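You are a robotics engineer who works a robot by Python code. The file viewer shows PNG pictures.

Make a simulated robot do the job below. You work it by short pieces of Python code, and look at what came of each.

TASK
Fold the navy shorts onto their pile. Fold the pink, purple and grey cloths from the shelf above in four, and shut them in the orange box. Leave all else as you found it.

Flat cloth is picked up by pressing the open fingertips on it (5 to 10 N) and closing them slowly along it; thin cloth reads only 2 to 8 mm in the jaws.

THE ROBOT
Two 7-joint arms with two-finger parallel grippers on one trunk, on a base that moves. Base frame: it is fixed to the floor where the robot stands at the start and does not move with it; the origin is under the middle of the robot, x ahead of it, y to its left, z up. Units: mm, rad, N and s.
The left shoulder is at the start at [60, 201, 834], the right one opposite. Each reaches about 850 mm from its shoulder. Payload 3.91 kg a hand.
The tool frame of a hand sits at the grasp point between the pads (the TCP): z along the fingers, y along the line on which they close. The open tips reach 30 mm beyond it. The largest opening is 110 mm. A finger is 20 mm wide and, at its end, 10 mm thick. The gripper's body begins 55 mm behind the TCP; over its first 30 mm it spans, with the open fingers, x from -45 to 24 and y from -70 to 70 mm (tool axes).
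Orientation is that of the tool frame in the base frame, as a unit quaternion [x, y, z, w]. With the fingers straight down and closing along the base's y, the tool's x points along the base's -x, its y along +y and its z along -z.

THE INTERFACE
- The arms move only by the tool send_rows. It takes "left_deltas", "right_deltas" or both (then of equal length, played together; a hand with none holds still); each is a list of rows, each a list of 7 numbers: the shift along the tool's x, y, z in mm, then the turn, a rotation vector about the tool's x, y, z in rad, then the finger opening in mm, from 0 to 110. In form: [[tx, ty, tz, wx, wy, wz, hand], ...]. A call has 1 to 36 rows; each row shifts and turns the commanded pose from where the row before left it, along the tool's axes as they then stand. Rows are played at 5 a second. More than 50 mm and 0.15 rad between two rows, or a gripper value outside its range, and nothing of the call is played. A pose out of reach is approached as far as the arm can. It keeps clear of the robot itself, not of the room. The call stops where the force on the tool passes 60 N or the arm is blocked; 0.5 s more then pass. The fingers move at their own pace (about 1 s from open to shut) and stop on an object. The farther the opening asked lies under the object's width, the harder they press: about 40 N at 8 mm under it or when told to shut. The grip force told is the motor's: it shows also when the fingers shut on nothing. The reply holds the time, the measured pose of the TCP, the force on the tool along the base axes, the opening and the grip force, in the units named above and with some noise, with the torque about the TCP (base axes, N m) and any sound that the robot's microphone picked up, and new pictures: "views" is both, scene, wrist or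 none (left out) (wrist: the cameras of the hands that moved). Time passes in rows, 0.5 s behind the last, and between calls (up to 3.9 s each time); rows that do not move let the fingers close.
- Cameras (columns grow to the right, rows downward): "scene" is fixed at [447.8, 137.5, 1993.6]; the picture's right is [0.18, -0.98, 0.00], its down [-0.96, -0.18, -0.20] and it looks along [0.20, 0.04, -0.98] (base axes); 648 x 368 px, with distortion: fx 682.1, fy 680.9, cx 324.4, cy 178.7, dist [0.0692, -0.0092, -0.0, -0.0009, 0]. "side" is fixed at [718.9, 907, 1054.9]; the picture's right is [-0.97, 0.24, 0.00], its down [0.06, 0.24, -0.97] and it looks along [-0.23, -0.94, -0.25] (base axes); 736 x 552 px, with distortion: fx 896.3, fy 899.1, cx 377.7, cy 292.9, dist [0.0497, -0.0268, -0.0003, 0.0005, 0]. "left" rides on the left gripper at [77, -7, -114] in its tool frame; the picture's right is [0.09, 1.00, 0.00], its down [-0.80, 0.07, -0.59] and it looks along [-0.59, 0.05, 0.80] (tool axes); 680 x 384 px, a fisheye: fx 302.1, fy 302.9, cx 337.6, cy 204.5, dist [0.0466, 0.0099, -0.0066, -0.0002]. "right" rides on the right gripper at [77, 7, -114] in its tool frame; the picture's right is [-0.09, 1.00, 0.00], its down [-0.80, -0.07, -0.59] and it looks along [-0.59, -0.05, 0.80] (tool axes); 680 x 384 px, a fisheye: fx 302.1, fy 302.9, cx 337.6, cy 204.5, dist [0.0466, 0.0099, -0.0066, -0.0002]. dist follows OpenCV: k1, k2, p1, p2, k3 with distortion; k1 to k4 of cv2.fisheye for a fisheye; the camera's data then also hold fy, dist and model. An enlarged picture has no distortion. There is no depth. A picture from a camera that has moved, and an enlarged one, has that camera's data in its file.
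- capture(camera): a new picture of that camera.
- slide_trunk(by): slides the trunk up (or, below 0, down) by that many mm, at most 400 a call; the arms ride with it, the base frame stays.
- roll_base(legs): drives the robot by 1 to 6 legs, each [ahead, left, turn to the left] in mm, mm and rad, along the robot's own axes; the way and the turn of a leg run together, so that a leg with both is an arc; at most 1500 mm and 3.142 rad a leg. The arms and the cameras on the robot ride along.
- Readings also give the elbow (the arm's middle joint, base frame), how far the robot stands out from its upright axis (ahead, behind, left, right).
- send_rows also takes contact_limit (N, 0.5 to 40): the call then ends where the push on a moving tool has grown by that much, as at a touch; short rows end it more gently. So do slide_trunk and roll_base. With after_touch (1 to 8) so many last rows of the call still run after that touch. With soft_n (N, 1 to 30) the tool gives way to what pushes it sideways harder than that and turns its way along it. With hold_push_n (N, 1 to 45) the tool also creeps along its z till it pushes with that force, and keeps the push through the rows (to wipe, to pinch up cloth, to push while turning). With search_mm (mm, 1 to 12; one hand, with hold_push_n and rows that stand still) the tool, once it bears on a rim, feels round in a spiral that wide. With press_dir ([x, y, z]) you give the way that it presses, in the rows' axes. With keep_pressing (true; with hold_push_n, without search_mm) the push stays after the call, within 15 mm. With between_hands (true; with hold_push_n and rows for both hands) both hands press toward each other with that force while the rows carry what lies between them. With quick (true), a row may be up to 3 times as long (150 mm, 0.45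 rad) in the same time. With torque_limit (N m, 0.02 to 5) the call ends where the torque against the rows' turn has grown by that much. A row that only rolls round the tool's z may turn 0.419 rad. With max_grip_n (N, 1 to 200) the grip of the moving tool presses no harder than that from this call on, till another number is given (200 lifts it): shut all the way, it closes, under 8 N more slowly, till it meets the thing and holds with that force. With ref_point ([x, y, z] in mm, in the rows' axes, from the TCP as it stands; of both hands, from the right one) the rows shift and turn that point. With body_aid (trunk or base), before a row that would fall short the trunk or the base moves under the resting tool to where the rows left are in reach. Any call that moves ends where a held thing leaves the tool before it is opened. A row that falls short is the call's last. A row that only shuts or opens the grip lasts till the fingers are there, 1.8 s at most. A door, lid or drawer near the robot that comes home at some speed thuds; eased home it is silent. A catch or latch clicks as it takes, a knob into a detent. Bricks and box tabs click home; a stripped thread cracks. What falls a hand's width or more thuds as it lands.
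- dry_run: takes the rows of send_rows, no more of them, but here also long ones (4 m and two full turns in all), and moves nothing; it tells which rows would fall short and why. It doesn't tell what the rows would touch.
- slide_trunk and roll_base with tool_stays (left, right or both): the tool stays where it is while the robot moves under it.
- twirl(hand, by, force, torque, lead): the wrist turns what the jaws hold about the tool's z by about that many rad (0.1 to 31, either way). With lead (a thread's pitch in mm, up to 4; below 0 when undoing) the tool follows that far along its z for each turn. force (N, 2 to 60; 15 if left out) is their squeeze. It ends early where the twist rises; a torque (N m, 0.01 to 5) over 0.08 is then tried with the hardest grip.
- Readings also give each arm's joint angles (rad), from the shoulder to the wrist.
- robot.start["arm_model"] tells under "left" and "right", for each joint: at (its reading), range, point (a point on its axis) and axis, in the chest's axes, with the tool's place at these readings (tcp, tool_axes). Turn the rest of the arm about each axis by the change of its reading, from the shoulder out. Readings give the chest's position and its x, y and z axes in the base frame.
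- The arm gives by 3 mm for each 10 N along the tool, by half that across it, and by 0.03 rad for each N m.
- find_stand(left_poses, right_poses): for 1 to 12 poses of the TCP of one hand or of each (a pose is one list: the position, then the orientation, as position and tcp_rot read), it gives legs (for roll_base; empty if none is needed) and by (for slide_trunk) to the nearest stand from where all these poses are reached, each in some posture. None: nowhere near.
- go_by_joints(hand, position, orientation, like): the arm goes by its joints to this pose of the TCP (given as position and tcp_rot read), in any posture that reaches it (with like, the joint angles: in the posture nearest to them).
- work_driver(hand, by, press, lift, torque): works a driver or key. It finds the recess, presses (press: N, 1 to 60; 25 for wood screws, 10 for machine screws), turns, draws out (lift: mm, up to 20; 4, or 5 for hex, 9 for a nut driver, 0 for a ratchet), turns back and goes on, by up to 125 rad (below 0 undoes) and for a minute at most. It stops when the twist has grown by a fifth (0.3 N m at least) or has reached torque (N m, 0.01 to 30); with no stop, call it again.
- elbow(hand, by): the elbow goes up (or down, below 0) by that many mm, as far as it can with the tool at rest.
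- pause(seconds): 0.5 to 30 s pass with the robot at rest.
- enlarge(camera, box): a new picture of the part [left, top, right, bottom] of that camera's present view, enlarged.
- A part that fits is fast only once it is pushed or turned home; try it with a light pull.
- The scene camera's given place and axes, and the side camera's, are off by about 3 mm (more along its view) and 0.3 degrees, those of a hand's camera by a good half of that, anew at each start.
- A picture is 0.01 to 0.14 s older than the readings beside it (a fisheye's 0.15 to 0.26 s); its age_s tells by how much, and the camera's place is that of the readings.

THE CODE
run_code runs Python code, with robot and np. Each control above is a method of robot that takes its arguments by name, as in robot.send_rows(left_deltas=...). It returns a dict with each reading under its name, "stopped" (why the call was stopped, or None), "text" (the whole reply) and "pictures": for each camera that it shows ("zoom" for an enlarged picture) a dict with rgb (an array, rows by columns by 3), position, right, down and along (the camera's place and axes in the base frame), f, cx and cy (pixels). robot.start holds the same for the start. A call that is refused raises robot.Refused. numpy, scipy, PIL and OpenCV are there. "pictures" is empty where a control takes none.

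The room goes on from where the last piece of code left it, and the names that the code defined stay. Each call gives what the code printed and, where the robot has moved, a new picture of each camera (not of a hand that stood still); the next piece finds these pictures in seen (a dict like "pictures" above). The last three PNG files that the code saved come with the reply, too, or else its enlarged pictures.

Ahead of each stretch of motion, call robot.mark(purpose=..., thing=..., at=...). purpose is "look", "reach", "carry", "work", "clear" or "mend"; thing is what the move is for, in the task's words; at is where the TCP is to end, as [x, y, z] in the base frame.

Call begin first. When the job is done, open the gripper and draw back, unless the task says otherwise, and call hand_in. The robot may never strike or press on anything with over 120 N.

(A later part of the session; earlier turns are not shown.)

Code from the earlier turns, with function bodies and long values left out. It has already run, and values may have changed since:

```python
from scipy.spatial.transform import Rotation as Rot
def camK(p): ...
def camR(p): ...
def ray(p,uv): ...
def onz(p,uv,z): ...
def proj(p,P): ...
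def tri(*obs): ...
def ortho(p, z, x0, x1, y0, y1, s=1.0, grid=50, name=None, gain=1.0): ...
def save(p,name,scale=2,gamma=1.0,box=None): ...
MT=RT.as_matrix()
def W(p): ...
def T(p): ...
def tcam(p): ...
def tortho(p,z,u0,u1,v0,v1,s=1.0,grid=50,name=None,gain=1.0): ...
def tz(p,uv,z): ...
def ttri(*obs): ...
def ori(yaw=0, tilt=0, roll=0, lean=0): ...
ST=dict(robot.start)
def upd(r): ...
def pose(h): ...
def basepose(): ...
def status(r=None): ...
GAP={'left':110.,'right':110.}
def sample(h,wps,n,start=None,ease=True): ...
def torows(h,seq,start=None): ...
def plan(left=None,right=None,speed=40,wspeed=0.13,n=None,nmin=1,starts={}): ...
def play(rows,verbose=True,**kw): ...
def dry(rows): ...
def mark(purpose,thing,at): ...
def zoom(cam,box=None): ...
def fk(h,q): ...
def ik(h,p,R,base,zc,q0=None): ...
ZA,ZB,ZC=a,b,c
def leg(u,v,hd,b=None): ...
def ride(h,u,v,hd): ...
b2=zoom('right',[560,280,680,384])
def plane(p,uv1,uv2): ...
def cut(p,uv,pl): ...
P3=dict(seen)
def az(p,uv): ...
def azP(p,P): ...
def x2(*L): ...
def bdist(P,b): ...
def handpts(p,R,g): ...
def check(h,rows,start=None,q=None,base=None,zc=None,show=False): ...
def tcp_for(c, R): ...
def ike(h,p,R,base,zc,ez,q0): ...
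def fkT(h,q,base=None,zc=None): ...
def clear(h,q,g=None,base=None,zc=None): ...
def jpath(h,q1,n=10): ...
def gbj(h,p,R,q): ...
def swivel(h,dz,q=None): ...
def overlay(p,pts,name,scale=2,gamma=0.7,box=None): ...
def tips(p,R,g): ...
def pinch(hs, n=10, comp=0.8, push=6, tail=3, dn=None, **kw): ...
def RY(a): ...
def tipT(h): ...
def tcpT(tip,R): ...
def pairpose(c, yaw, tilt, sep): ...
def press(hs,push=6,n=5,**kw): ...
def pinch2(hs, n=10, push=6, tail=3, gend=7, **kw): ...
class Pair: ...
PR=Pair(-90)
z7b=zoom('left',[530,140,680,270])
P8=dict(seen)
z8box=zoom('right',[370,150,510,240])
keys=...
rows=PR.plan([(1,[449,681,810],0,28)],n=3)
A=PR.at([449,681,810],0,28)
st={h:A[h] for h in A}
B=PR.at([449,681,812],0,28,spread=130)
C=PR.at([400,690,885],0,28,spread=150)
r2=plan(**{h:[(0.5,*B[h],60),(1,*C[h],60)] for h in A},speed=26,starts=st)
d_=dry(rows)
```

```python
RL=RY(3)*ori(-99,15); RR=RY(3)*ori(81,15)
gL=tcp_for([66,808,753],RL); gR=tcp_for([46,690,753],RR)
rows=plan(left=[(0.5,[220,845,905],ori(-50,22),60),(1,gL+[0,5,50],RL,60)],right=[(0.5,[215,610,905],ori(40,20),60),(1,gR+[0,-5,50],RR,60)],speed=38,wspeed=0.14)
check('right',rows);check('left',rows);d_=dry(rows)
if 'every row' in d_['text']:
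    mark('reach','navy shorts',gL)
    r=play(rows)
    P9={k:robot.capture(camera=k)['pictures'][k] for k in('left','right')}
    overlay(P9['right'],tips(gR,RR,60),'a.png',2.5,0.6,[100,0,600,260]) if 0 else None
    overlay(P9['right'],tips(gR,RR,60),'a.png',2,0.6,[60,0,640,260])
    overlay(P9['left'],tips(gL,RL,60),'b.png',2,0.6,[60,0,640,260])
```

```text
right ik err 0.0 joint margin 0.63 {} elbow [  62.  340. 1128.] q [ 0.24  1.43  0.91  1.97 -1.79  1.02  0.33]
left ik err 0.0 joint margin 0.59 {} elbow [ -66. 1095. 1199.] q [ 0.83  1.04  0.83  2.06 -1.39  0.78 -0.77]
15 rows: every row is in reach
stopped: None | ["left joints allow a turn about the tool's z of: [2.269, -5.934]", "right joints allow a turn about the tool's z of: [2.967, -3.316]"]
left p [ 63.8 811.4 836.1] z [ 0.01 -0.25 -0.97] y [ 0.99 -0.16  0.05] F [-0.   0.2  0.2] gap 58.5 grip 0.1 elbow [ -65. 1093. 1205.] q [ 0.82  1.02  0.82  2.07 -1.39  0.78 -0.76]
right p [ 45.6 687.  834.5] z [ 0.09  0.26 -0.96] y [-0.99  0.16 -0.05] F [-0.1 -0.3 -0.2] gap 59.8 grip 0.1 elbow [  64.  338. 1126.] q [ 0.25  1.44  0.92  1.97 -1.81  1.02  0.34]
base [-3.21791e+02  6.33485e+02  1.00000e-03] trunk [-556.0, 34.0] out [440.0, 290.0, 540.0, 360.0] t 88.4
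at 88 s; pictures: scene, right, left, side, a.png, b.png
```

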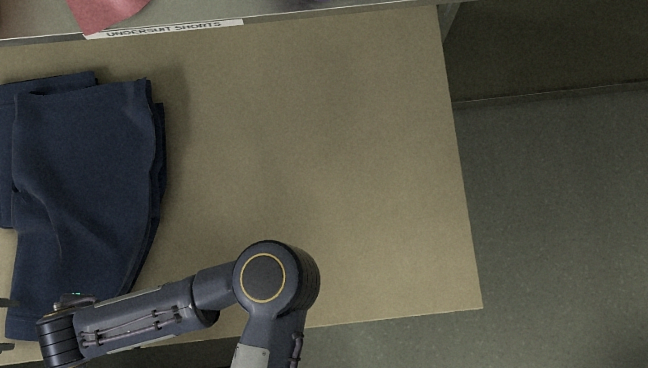

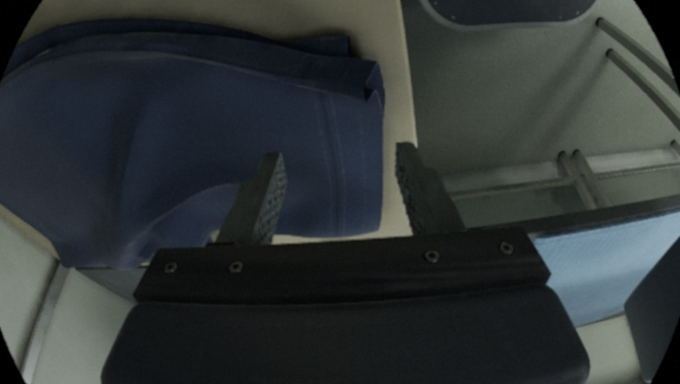

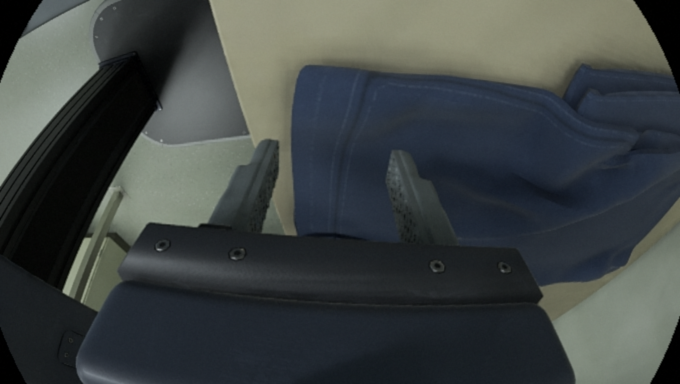

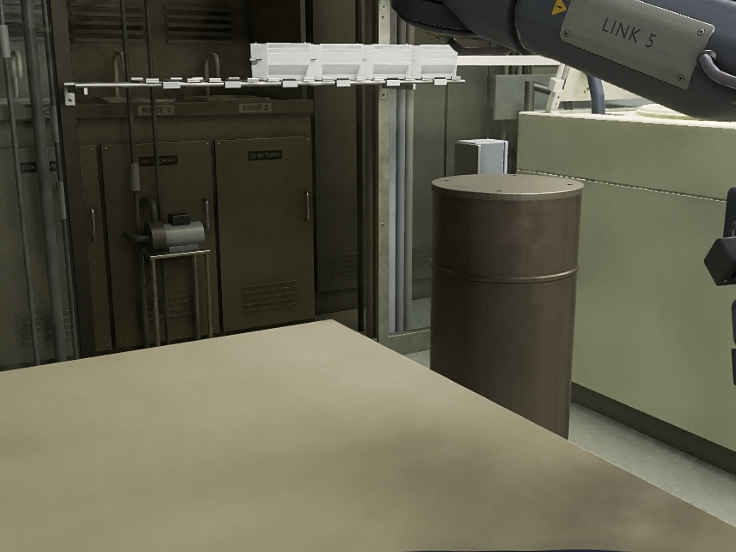

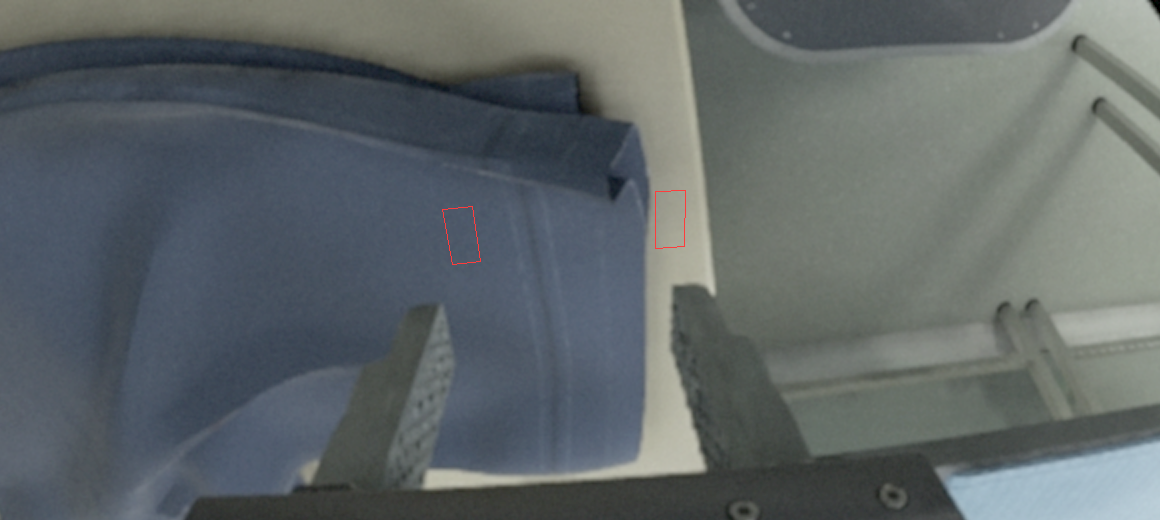

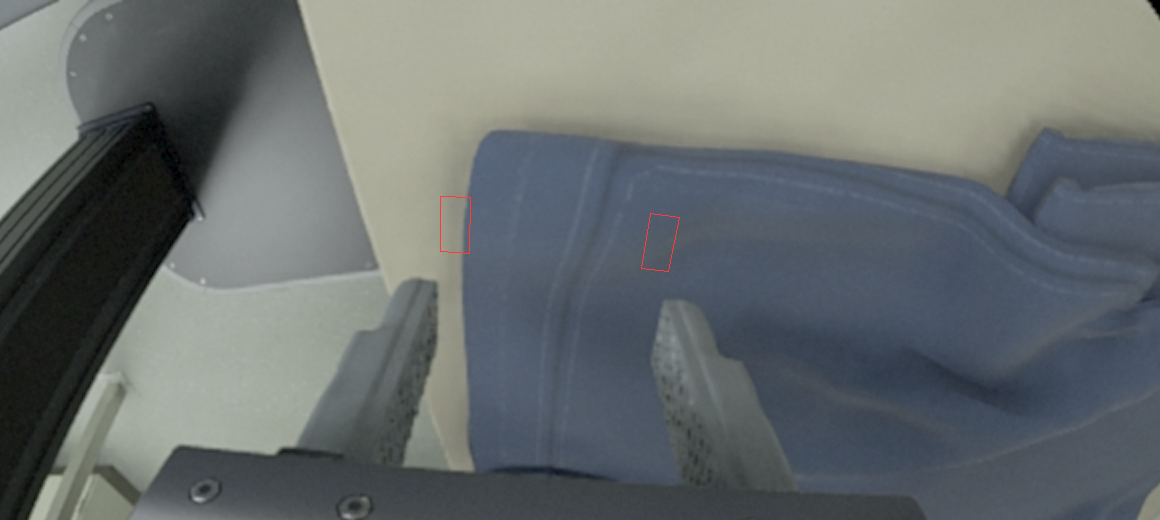

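```python
RL=RY(4)*ori(-99,15); RR=RY(3.6)*ori(81,15)
gL=tcp_for([65,810,753],RL); gR=tcp_for([49,688,753],RR)
rows=plan(right=[(0.5,gR+[0,0,24],RR,68),(1,gR+[0,0,4],RR,68)],left=[(0.5,gL+[0,0,26],RL,66),(1,gL+[0,0,4],RL,66)],speed=15)
mark('reach','navy shorts',gL)
r=play(rows,verbose=False)
r=press(['left','right'])
def share(h):
    p,R=pose(h); F=np.array(ST[h+'_ft_force'])@MT; M=np.array(ST[h+'_moment'])@MT*1000
    c=R.apply([0,0,30]); M=M-np.cross(c,F); x=R.apply([1,0,0])
    off=np.array([-M[1],M[0],0])/max(F[2],0.5); y=R.apply([0,1,0])
    print(h,'load offset along y',round(off@y,1),'tips z',[t[:,2].min().round(1) for t in tips(p,R,ST[h+'_finger_gap'])])
share('left');share('right')
```

```text
stopped: None | ["left joints allow a turn about the tool's z of: [2.269, -3.665]", "right joints allow a turn about the tool's z of: [2.967, -4.887]"]
left p [ 62.3 808.1 784.2] z [ 0.03 -0.26 -0.97] y [ 0.99 -0.16  0.07] F [0.  1.1 5.3] gap 65.6 grip 0.1 elbow [ -48. 1092. 1166.] q [ 0.81  1.15  0.71  2.03 -1.59  0.7  -0.67]
right p [ 47.5 690.1 783.6] z [ 0.1   0.26 -0.96] y [-0.99  0.16 -0.06] F [ 0.6 -1.   7.3] gap 67.7 grip 0.0 elbow [  66.  349. 1095.] q [ 0.25  1.54  0.82  1.91 -1.94  0.96  0.37]
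base [-3.21762e+02  6.33581e+02  1.00000e-03] trunk [-556.0, 34.0] out [450.0, 290.0, 540.0, 350.0] t 91.0
left load offset along y -6.0 tips z [np.float64(749.8), np.float64(755.0)]
right load offset along y 7.4 tips z [np.float64(754.2), np.float64(749.4)]
at 91 s; pictures: scene, right, left, side
```

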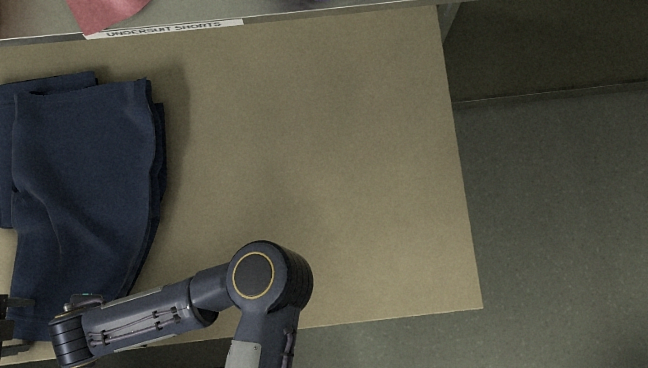

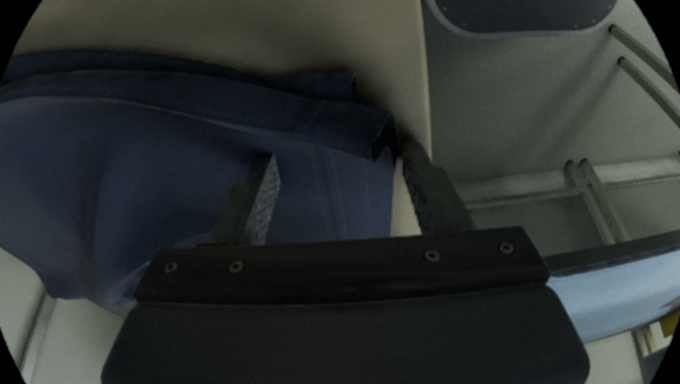

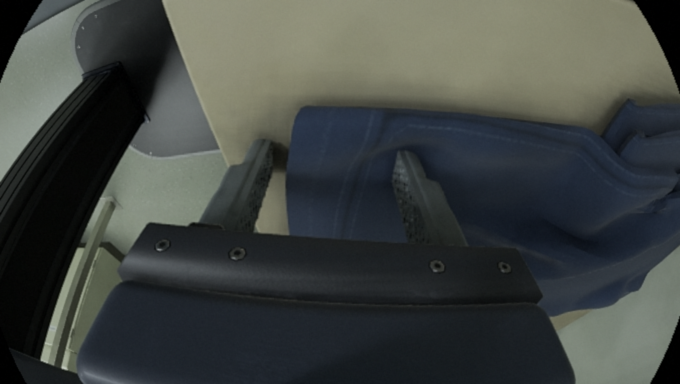

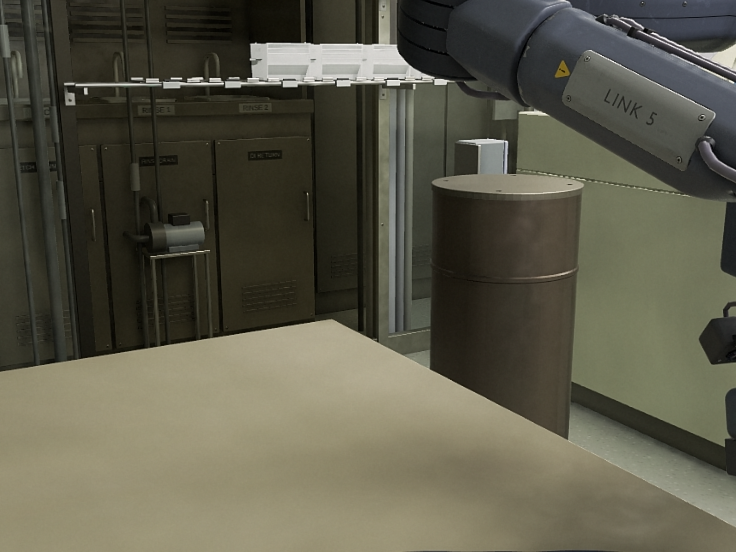

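```python
def pinch2(hs,n=10,push=6,tail=3,gend=7,**kw):
    rows={}
    for h,(sg,da,comp) in hs.items():
        p0,R0=pose(h); g0=GAP[h]; anchor=p0+R0.apply([0,sg*g0/2,30]); seq=[]
        for i in range(n+tail):
            f=min(1,max(0,i/n)); g=g0+(gend-g0)*f*comp
            a=np.radians(da)*min(1,(f/0.8))**2
            R=R0*Rot.from_rotvec([-sg*a,0,0]); gc=g0*(1-(i+1)/n)
            seq.append((anchor-R.apply([0,sg*g/2,30]),R,gc if gc>=15 else 0))
        rows[h]=torows(h,seq)
    dn=sum(pose(h)[1].inv().apply([0,0,-1]) for h in hs); dn/=np.linalg.norm(dn)
    return play(rows,hold_push_n=push,press_dir=[float(x) for x in dn],**kw)
mark('work','navy shorts',pose('left')[0])
r=pinch2({'left':(1,5,1.0),'right':(-1,5,1.0)},tail=2)
print(tipT('left').round(1),tipT('right').round(1))
```

```text
stopped: None | ["left joints allow a turn about the tool's z of: [2.269, -3.665]", "right joints allow a turn about the tool's z of: [2.967, -4.887]"]
left p [ 88.1 802.5 785.6] z [ 0.11 -0.27 -0.96] y [ 0.98 -0.14  0.15] F [-1.6 -1.7  5.1] gap 7.8 grip 29.5 elbow [ -43. 1087. 1164.] q [ 0.79  1.16  0.71  2.   -1.67  0.65 -0.61]
right p [ 74.4 687.1 786.4] z [ 0.18  0.25 -0.95] y [-0.97  0.18 -0.14] F [-1.4  1.7  4.5] gap 9.9 grip 38.7 elbow [  66.  350. 1103.] q [ 0.24  1.52  0.8   1.88 -1.99  0.96  0.39]
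base [-3.21762e+02  6.33581e+02  1.00000e-03] trunk [-556.0, 34.0] out [460.0, 290.0, 540.0, 350.0] t 94.0
[ 91.4 794.4 756.9] [ 79.8 694.5 757.8]
at 94 s; pictures: scene, right, left, side
```

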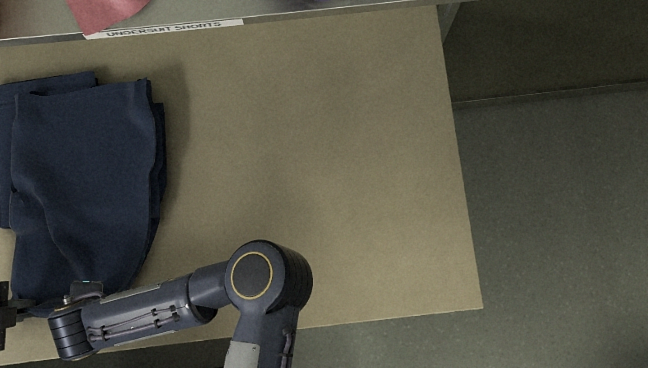

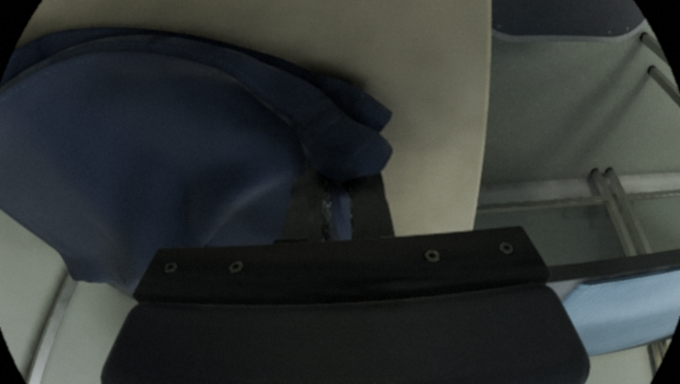

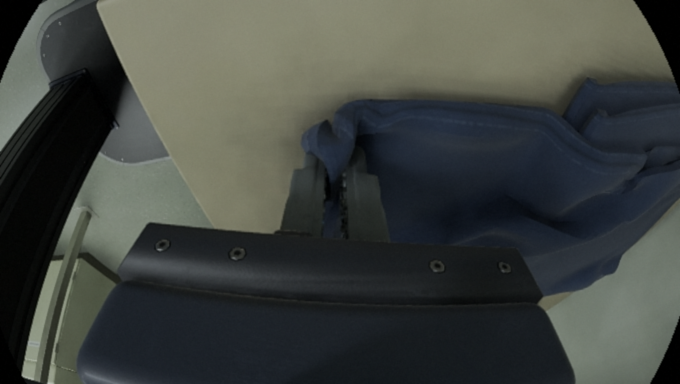

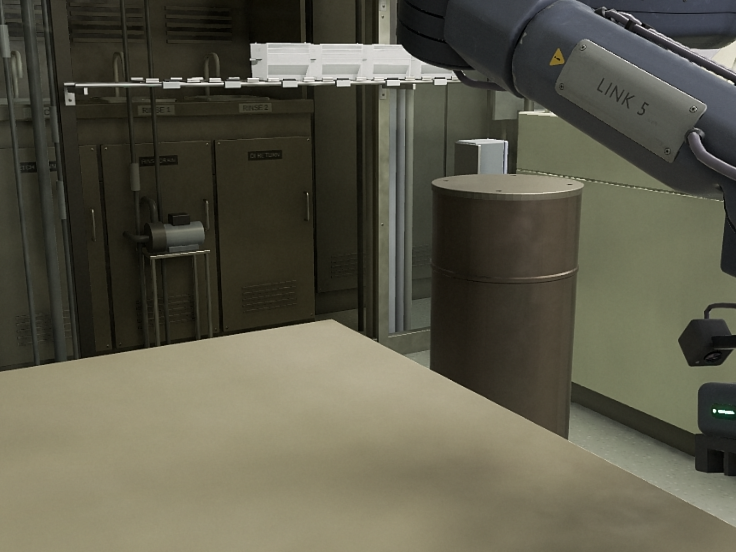

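```python
PW=Pair(-7); print(PW.c)
rows=PW.plan([(0.4,[78,748,790],-4,-3),(1,[62,760,822],3,-8)],speed=15)
check('right',rows);check('left',rows);d_=dry(rows)
mark('work','navy shorts',[450,800,830])
r=play(rows)
sc=zoom('scene',[0,40,330,368])
tortho(sc,780,-60,560,440,920,1.6,name='a.png',gain=1.6)
```

```text
[ 85.59928405 744.43461673 757.3829805 ]
right ik err 0.0 joint margin 0.55 {'table': (82, 0)} elbow [  64.  346. 1132.] q [ 0.22  1.43  0.96  1.83 -1.58  1.03 -0.  ]
left ik err 0.0 joint margin 0.56 {'table': (81, 0)} elbow [ -78. 1097. 1218.] q [ 0.85  0.98  0.84  2.1  -1.36  0.77 -0.59]
8 rows: every row is in reach
stopped: None | ["left joints allow a turn about the tool's z of: [2.443, -5.76]", "right joints allow a turn about the tool's z of: [2.967, -2.967]"]
left p [ 59.2 818.7 849.7] z [ 0.03 -0.26 -0.97] y [1.   0.04 0.02] F [ 0.8 -0.5 -0.4] gap 7.1 grip 27.5 elbow [ -79. 1097. 1219.] q [ 0.86  0.96  0.85  2.11 -1.36  0.76 -0.59]
right p [ 65.3 701.1 848.8] z [ 0.    0.26 -0.97] y [-1.  0. -0.] F [-0.1 -0.4 -0.4] gap 9.2 grip 36.4 elbow [  65.  348. 1138.] q [ 0.21  1.41  0.95  1.84 -1.57  1.01  0.01]
base [-3.21791e+02  6.33485e+02  1.00000e-03] trunk [-556.0, 34.0] out [440.0, 290.0, 550.0, 350.0] t 96.4
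at 96 s; pictures: scene, right, left, side, a.png
```

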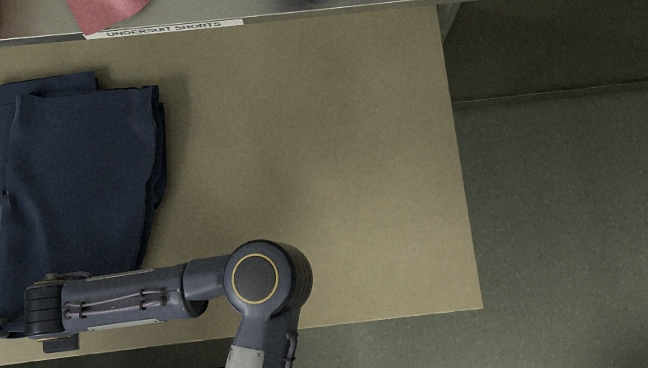

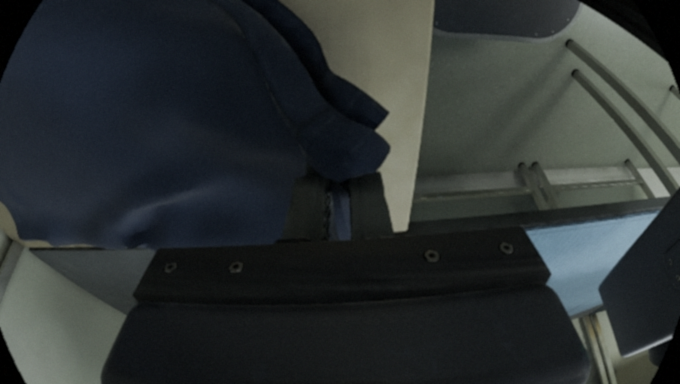

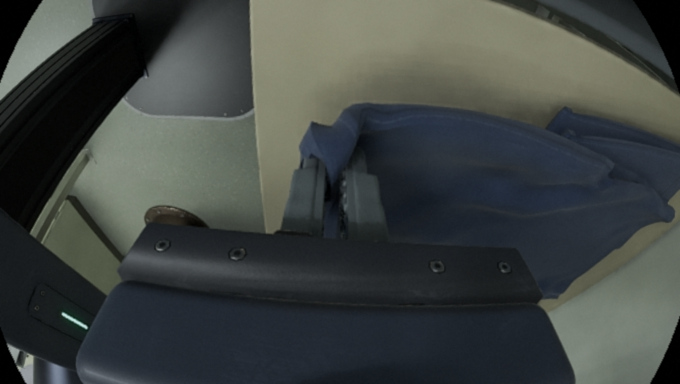

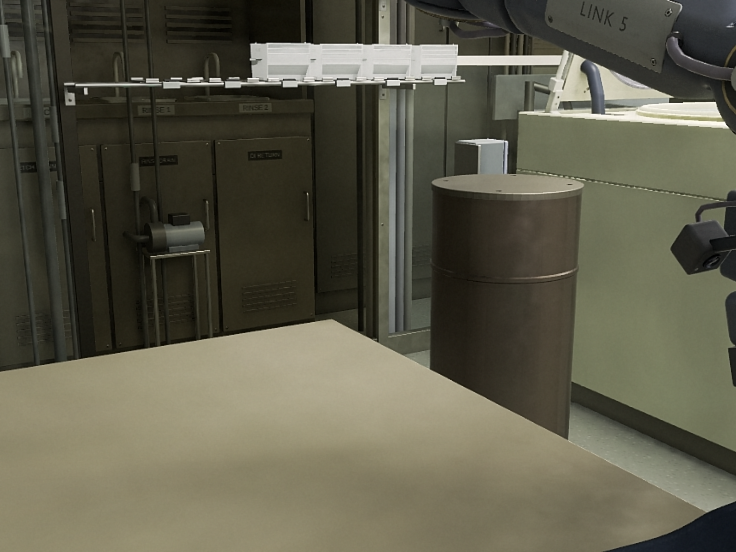

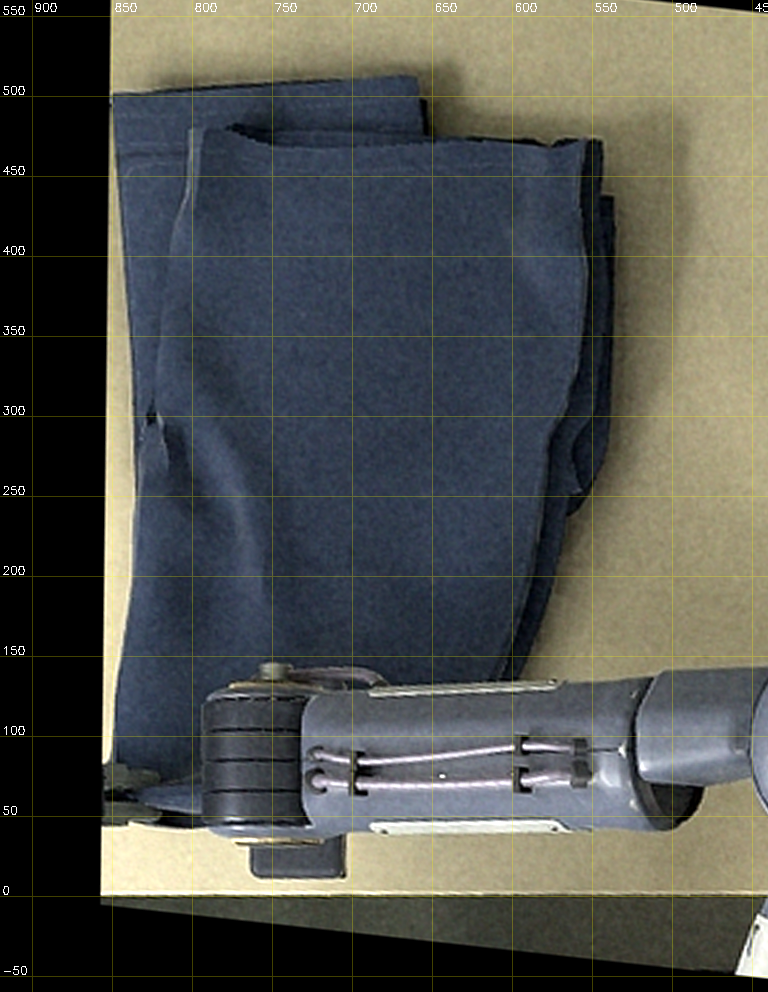

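```python
rowsA=PW.plan([(0.5,[128,760,885],2,-8),(1,[203,760,938],1,-8)],speed=22)
qr,sr=check('right',rowsA);ql,sl=check('left',rowsA)
b=(basepose()[0]+110,basepose()[1],basepose()[2])
st={'right':(sr[0]+[110,0,0],sr[1]),'left':(sl[0]+[110,0,0],sl[1])}
rowsB=PW.plan([(0.5,[360,760,885],1,-3),(1,[400,760,836],1,2)],speed=22,starts=st)
check('right',rowsB,start=st['right'],q=qr,base=b);check('left',rowsB,start=st['left'],q=ql,base=b)
d_=dry(rowsA)
```

```text
right ik err 0.0 joint margin 0.66 {} elbow [  63.  367. 1172.] q [ 0.12  1.33  1.14  1.31 -1.26  1.3  -0.44]
left ik err 0.0 joint margin 0.57 {} elbow [ -41. 1061. 1227.] q [ 0.66  0.98  1.05  1.54 -0.99  1.2  -0.96]
right ik err 0.0 joint margin 0.53 {'shelf': (13, 2), 'box': (40, 1)} elbow [ 183.  394. 1112.] q [ 0.1   1.53  1.02  1.08 -1.46  1.07 -0.6 ]
left ik err 0.0 joint margin 0.82 {'shelf': (16, 2), 'box': (42, 1)} elbow [ 112. 1039. 1154.] q [ 0.59  1.23  0.92  1.32 -1.22  0.97 -1.04]
11 rows: every row is in reach
at 96 s; pictures: scene, side
```

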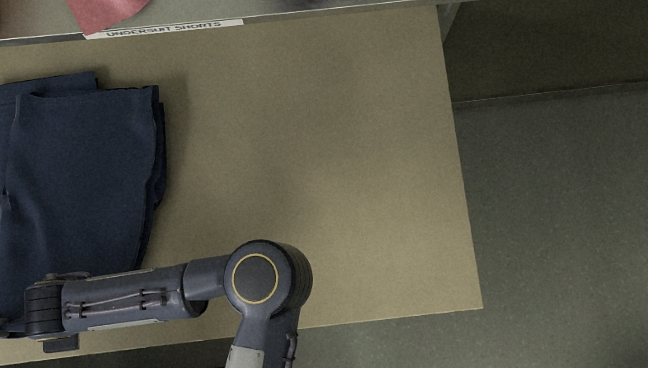

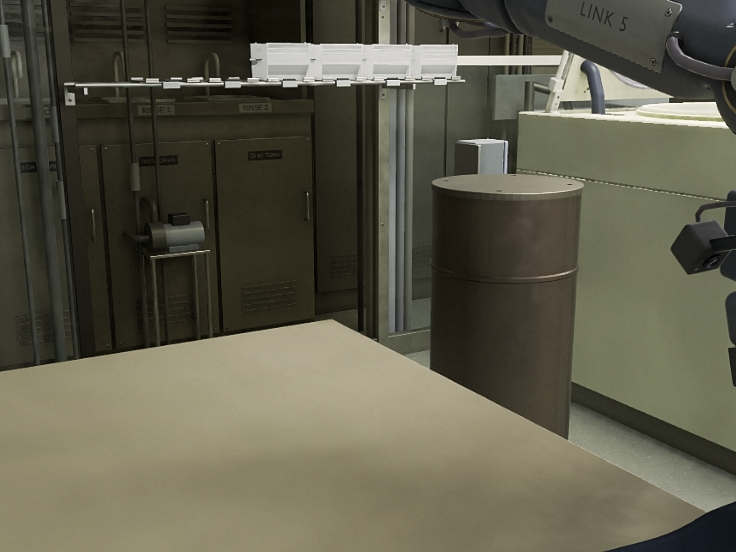

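```python
rowsA=PW.plan([(0.5,[128,760,882],2,0),(1,[203,760,930],1,8)],speed=22)
qr,sr=check('right',rowsA);ql,sl=check('left',rowsA)
st={'right':(sr[0]+[110,0,0],sr[1]),'left':(sl[0]+[110,0,0],sl[1])}
kB=[(0.5,[358,760,882],1,10),(1,[396,760,840],1,8)]
rowsB=PW.plan(kB,speed=22,starts=st)
check('right',rowsB,start=st['right'],q=qr,base=b);check('left',rowsB,start=st['left'],q=ql,base=b)
mark('work','navy shorts',[400,815,860])
r=play(rowsA,verbose=False); print(r['stopped'])
if not r['stopped']:
    bu,bv,ba=basepose(); r=upd(robot.roll_base(legs=[leg(bu+110,bv,0)])); status(r)
    if not r['stopped']:
        rowsB=PW.plan(kB,speed=22); check('right',rowsB);check('left',rowsB)
        r=play(rowsB)
        sc=zoom('scene',[0,40,330,368])
        tortho(sc,795,100,560,440,920,2,name='a.png',gain=1.6)
```

```text
right ik err 0.0 joint margin 0.66 {} elbow [  54.  349. 1193.] q [ 0.15  1.25  1.06  1.58 -1.54  1.08 -0.21]
left ik err 0.0 joint margin 0.56 {} elbow [ -73. 1078. 1247.] q [ 0.76  0.89  1.04  1.81 -1.23  0.86 -0.81]
right ik err 0.0 joint margin 0.58 {'shelf': (62, 5)} elbow [ 181.  381. 1123.] q [ 0.13  1.48  0.98  1.22 -1.57  0.98 -0.47]
left ik err 0.0 joint margin 0.86 {'shelf': (64, 5)} elbow [ 100. 1052. 1164.] q [ 0.63  1.19  0.91  1.45 -1.32  0.84 -0.95]
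None
stopped: None | []
left p [304.4 816.7 955.3] z [ 0.27 -0.25 -0.93] y [ 0.96 -0.    0.28] F [-0.1 -0.2 -0.1] gap 6.5 grip 23.4 elbow [  38. 1077. 1252.] q [ 0.76  0.88  1.03  1.82 -1.23  0.84 -0.8 ]
right p [305.  700.1 957.5] z [ 0.27  0.27 -0.92] y [-0.96  0.04 -0.27] F [-0.1 -0.1 -0.7] gap 8.8 grip 36.0 elbow [ 164.  345. 1197.] q [ 0.16  1.25  1.06  1.6  -1.55  1.07 -0.19]
base [-2.13490e+02  6.33034e+02  1.00000e-03] trunk [-557.0, 33.0] out [560.0, 290.0, 530.0, 350.0] t 100.4
right ik err 0.0 joint margin 0.57 {'shelf': (62, 5)} elbow [ 180.  382. 1124.] q [ 0.13  1.49  0.98  1.21 -1.57  0.97 -0.48]
left ik err 0.0 joint margin 0.86 {'shelf': (64, 5)} elbow [ 100. 1050. 1167.] q [ 0.63  1.19  0.9   1.44 -1.31  0.83 -0.96]
stopped: None | ["left joints allow a turn about the tool's z of: [2.094, -5.411]", "right joints allow a turn about the tool's z of: [3.491, -2.443]"]
left p [386.  817.3 867.7] z [ 0.28 -0.25 -0.93] y [0.96 0.   0.29] F [-0.4 -0.2  0.1] gap 6.5 grip 23.3 elbow [ 100. 1051. 1174.] q [ 0.63  1.17  0.88  1.48 -1.31  0.8  -0.94]
right p [389.1 700.9 869.1] z [ 0.28  0.27 -0.92] y [-0.96  0.04 -0.28] F [-0.6 -0.1 -0.4] gap 8.8 grip 36.4 elbow [ 181.  379. 1128.] q [ 0.13  1.48  0.98  1.24 -1.58  0.97 -0.46]
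base [-2.13586e+02  6.33063e+02  1.00000e-03] trunk [-557.0, 33.0] out [640.0, 290.0, 500.0, 330.0] t 103.3
at 103 s; pictures: scene, right, left, side, a.png
```

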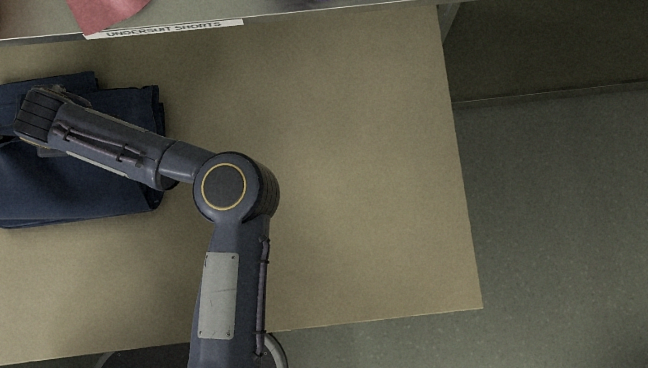

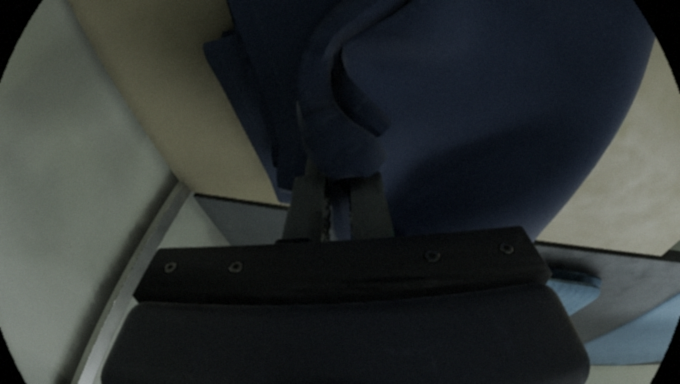

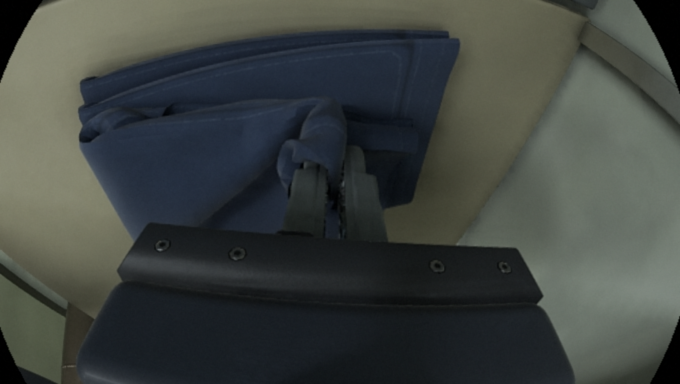

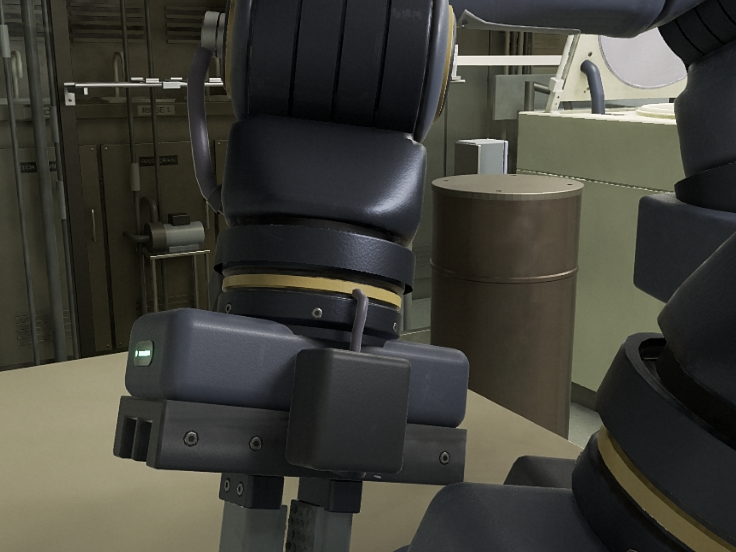

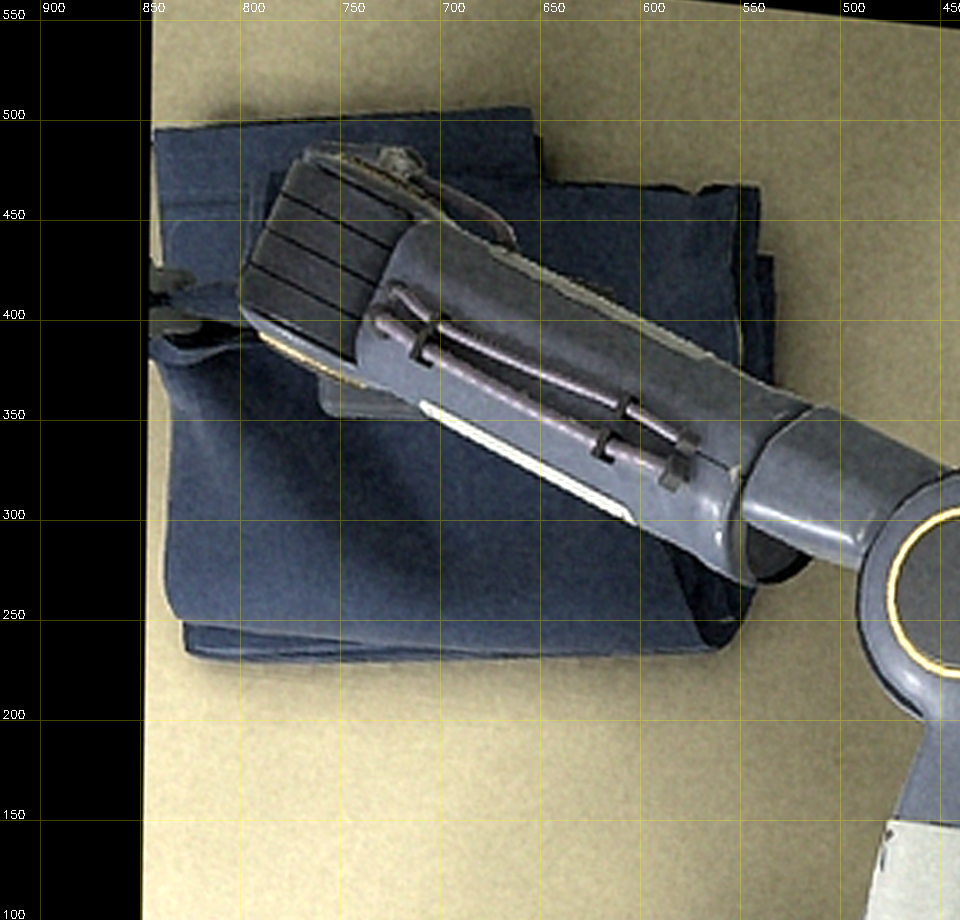

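```python
mark('clear','navy shorts',[330,830,930])
rows=PW.plan([(1,[412,760,824],5,8)],n=3)
A=PW.at([412,760,824],5,8)
for h in rows: rows[h].append([0,0,0,0,0,0,36])
GAP['left']=GAP['right']=36
B=PW.at([432,760,868],4,16,spread=20); C=PW.at([372,760,915],2,26,spread=70)
r2=plan(**{h:[(0.5,*B[h],40),(1,*C[h],50)] for h in A},speed=24,starts=A)
GAP['left']=GAP['right']=0
for h in rows: rows[h]+=r2[h]
check('right',rows);check('left',rows);d_=dry(rows)
if 'every row' in d_['text']:
    r=play(rows)
    sc=zoom('scene',[0,40,330,368])
    tortho(sc,795,100,560,440,920,2,name='a.png',gain=1.6)
    save(zoom('left',[60,0,500,200]),'b.png',1.2,0.6)
    save(zoom('right',[100,0,600,200]),'c.png',1.2,0.6)
```

```text
right ik err 0.0 joint margin 0.51 {'shelf': (44, 8), 'box': (79, 8)} elbow [ 157.  320. 1182.] q [ 0.25  1.26  0.97  1.66 -1.96  0.89 -0.09]
left ik err 0.0 joint margin 0.83 {'shelf': (52, 8), 'box': (85, 8)} elbow [  30. 1085. 1244.] q [ 0.8   0.9   0.89  1.82 -1.65  0.51 -0.62]
14 rows: every row is in reach
stopped: None | ["left joints allow a turn about the tool's z of: [2.269, -3.665]", "right joints allow a turn about the tool's z of: [3.665, -3.142]"]
left p [352.8 852.6 937.9] z [ 0.55 -0.24 -0.8 ] y [0.83 0.01 0.56] F [0.  0.  0.1] gap 50.3 grip 0.0 elbow [  30. 1086. 1246.] q [ 0.81  0.89  0.9   1.84 -1.65  0.51 -0.61]
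right p [358.8 666.6 939.6] z [ 0.53  0.29 -0.79] y [-0.83  0.03 -0.55] F [-0.4 -0.3  0. ] gap 49.0 grip 0.0 elbow [ 157.  321. 1193.] q [ 0.24  1.23  0.94  1.67 -1.94  0.87 -0.07]
base [-2.13586e+02  6.33063e+02  1.00000e-03] trunk [-557.0, 33.0] out [620.0, 290.0, 540.0, 380.0] t 107.2
at 107 s; pictures: scene, right, left, side, a.png, b.png, c.png
```

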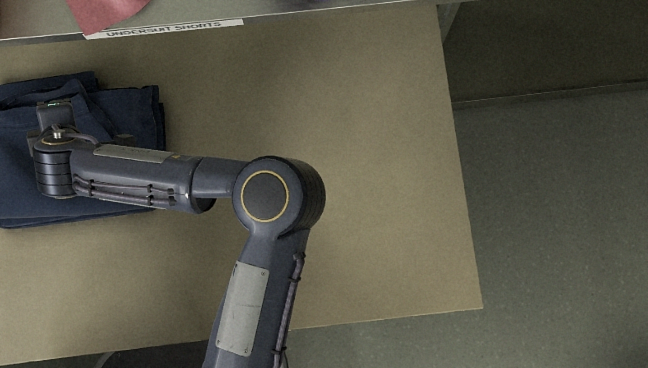

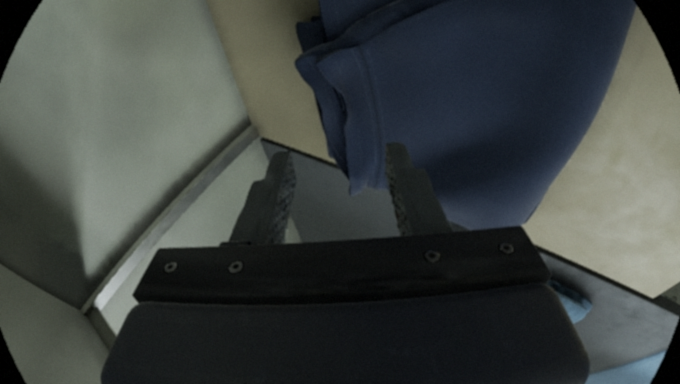

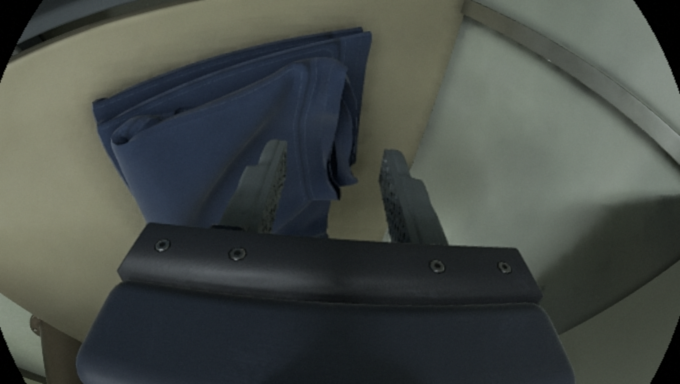

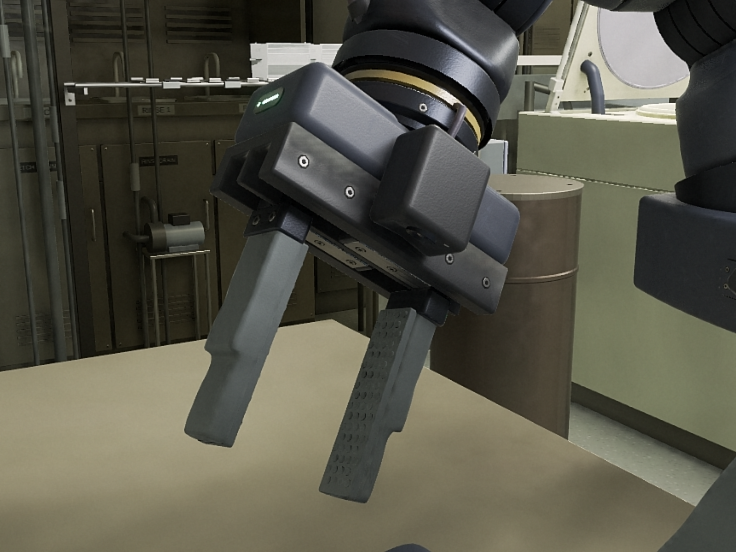

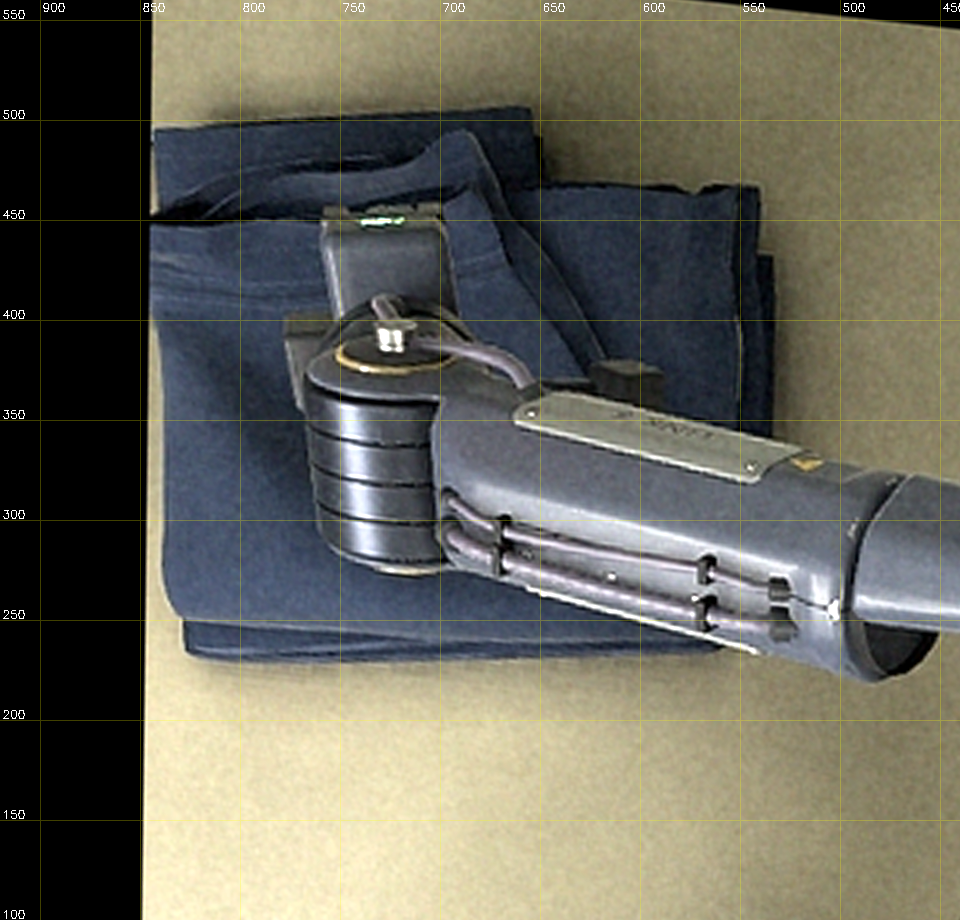

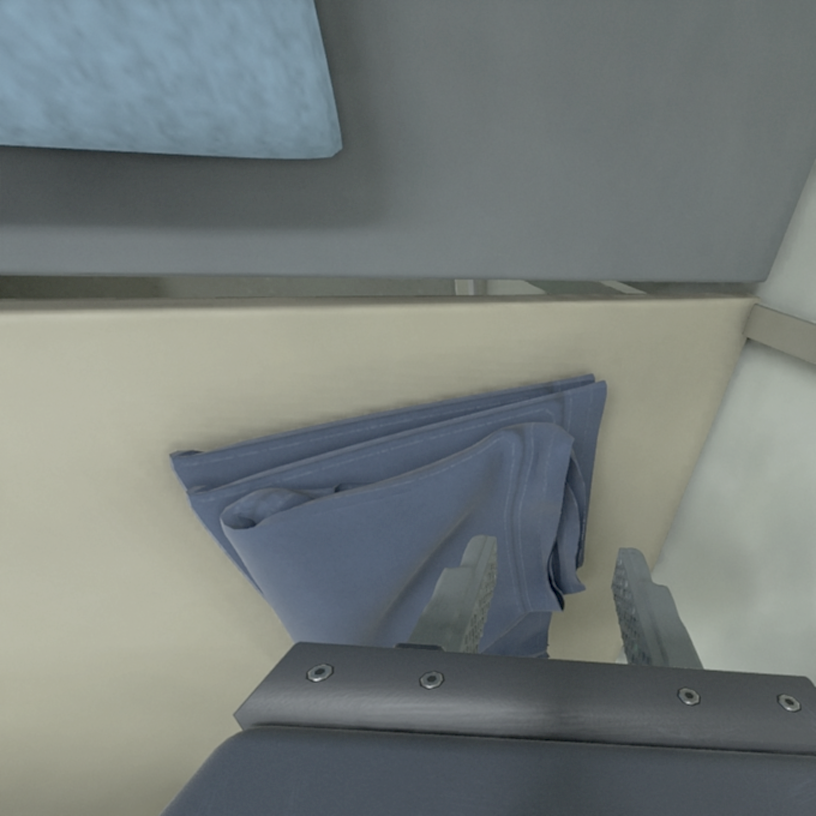

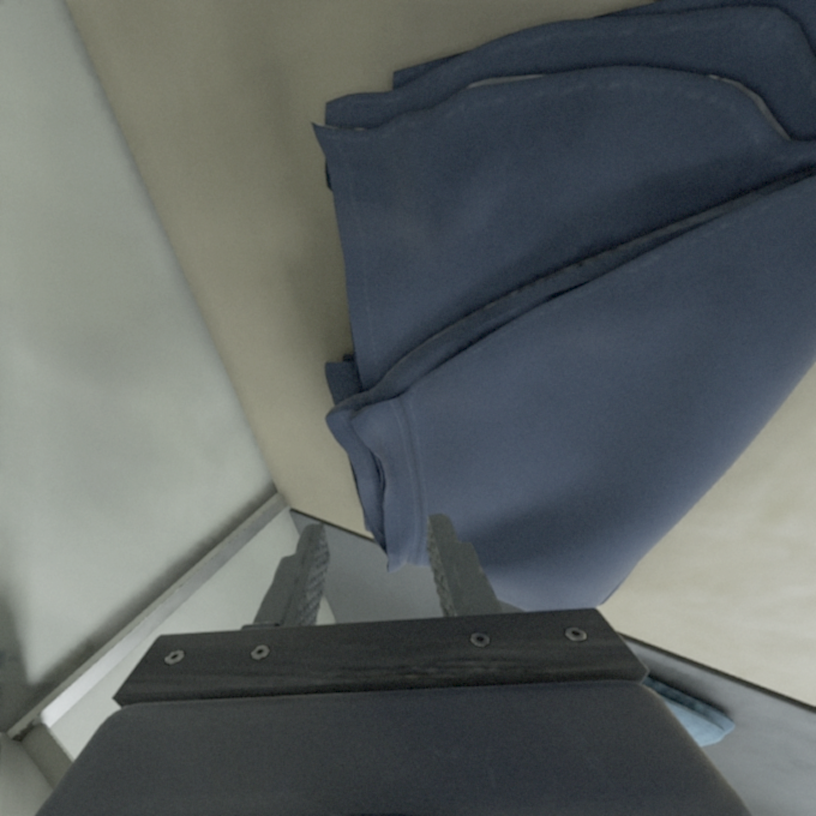

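```python
def fl(uv): return (679-uv[0],679-uv[1])
print('lid front L',ttri((ZC,(528,331)),(z8box,fl((87,274))),(P8['left'],(428,222))))
print('tab L end',ttri((ZC,(305,335)),(z8box,fl((466,227)))))
print('tab R end',ttri((ZC,(210,336)),(b2,(660,243))))
print('box top front L',ttri((ZC,(512,323)),(z8box,fl((100,281)))))
print('label TL',ttri((ZC,(381,270)),(z8box,fl((263,335)))))
print('box bottom L',cut(ZC,[(400,196)],(np.array([0,0,1]),1191)))
print('lid back R',ttri((ZA,(653,300)),(b2,(394,292)),(z7b,fl((277,195)))))
print('box back R bottom',ttri((ZA,(547,197)),(b2,(326,193)),(z7b,fl((258,307)))))
save(ZC['rgb'][::-1,::-1],'a.png',3,0.8,[130,280,560,540]); save(b2['rgb'][::-1,::-1],'b.png',3,0.8,[0,350,400,620])
save(P3['right']['rgb'][::-1,::-1],'c.png',6,0.8,[0,0,130,110])
```

```text
lid front L (array([ 407. ,  894.9, 1276.9]), [1.7, 2.8, 1.4])
tab L end (array([ 398.3,  735.6, 1277.4]), [0.4, 0.4])
tab R end (array([ 404.6,  667.2, 1275.8]), [0.2, 0.2])
box top front L (array([ 444.6,  914.5, 1270.7]), [0.8, 0.8])
label TL (array([ 431.3,  841.5, 1238.8]), [0.9, 0.9])
box bottom L [[ 413.  892. 1191.]]
lid back R (array([ 607.7,  634.4, 1278.3]), [2.9, 3.2, 1.7])
box back R bottom (array([ 603.1,  637.7, 1198.2]), [3.9, 2.2, 1.8])
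at 107 s; pictures: a.png, b.png, c.png
```

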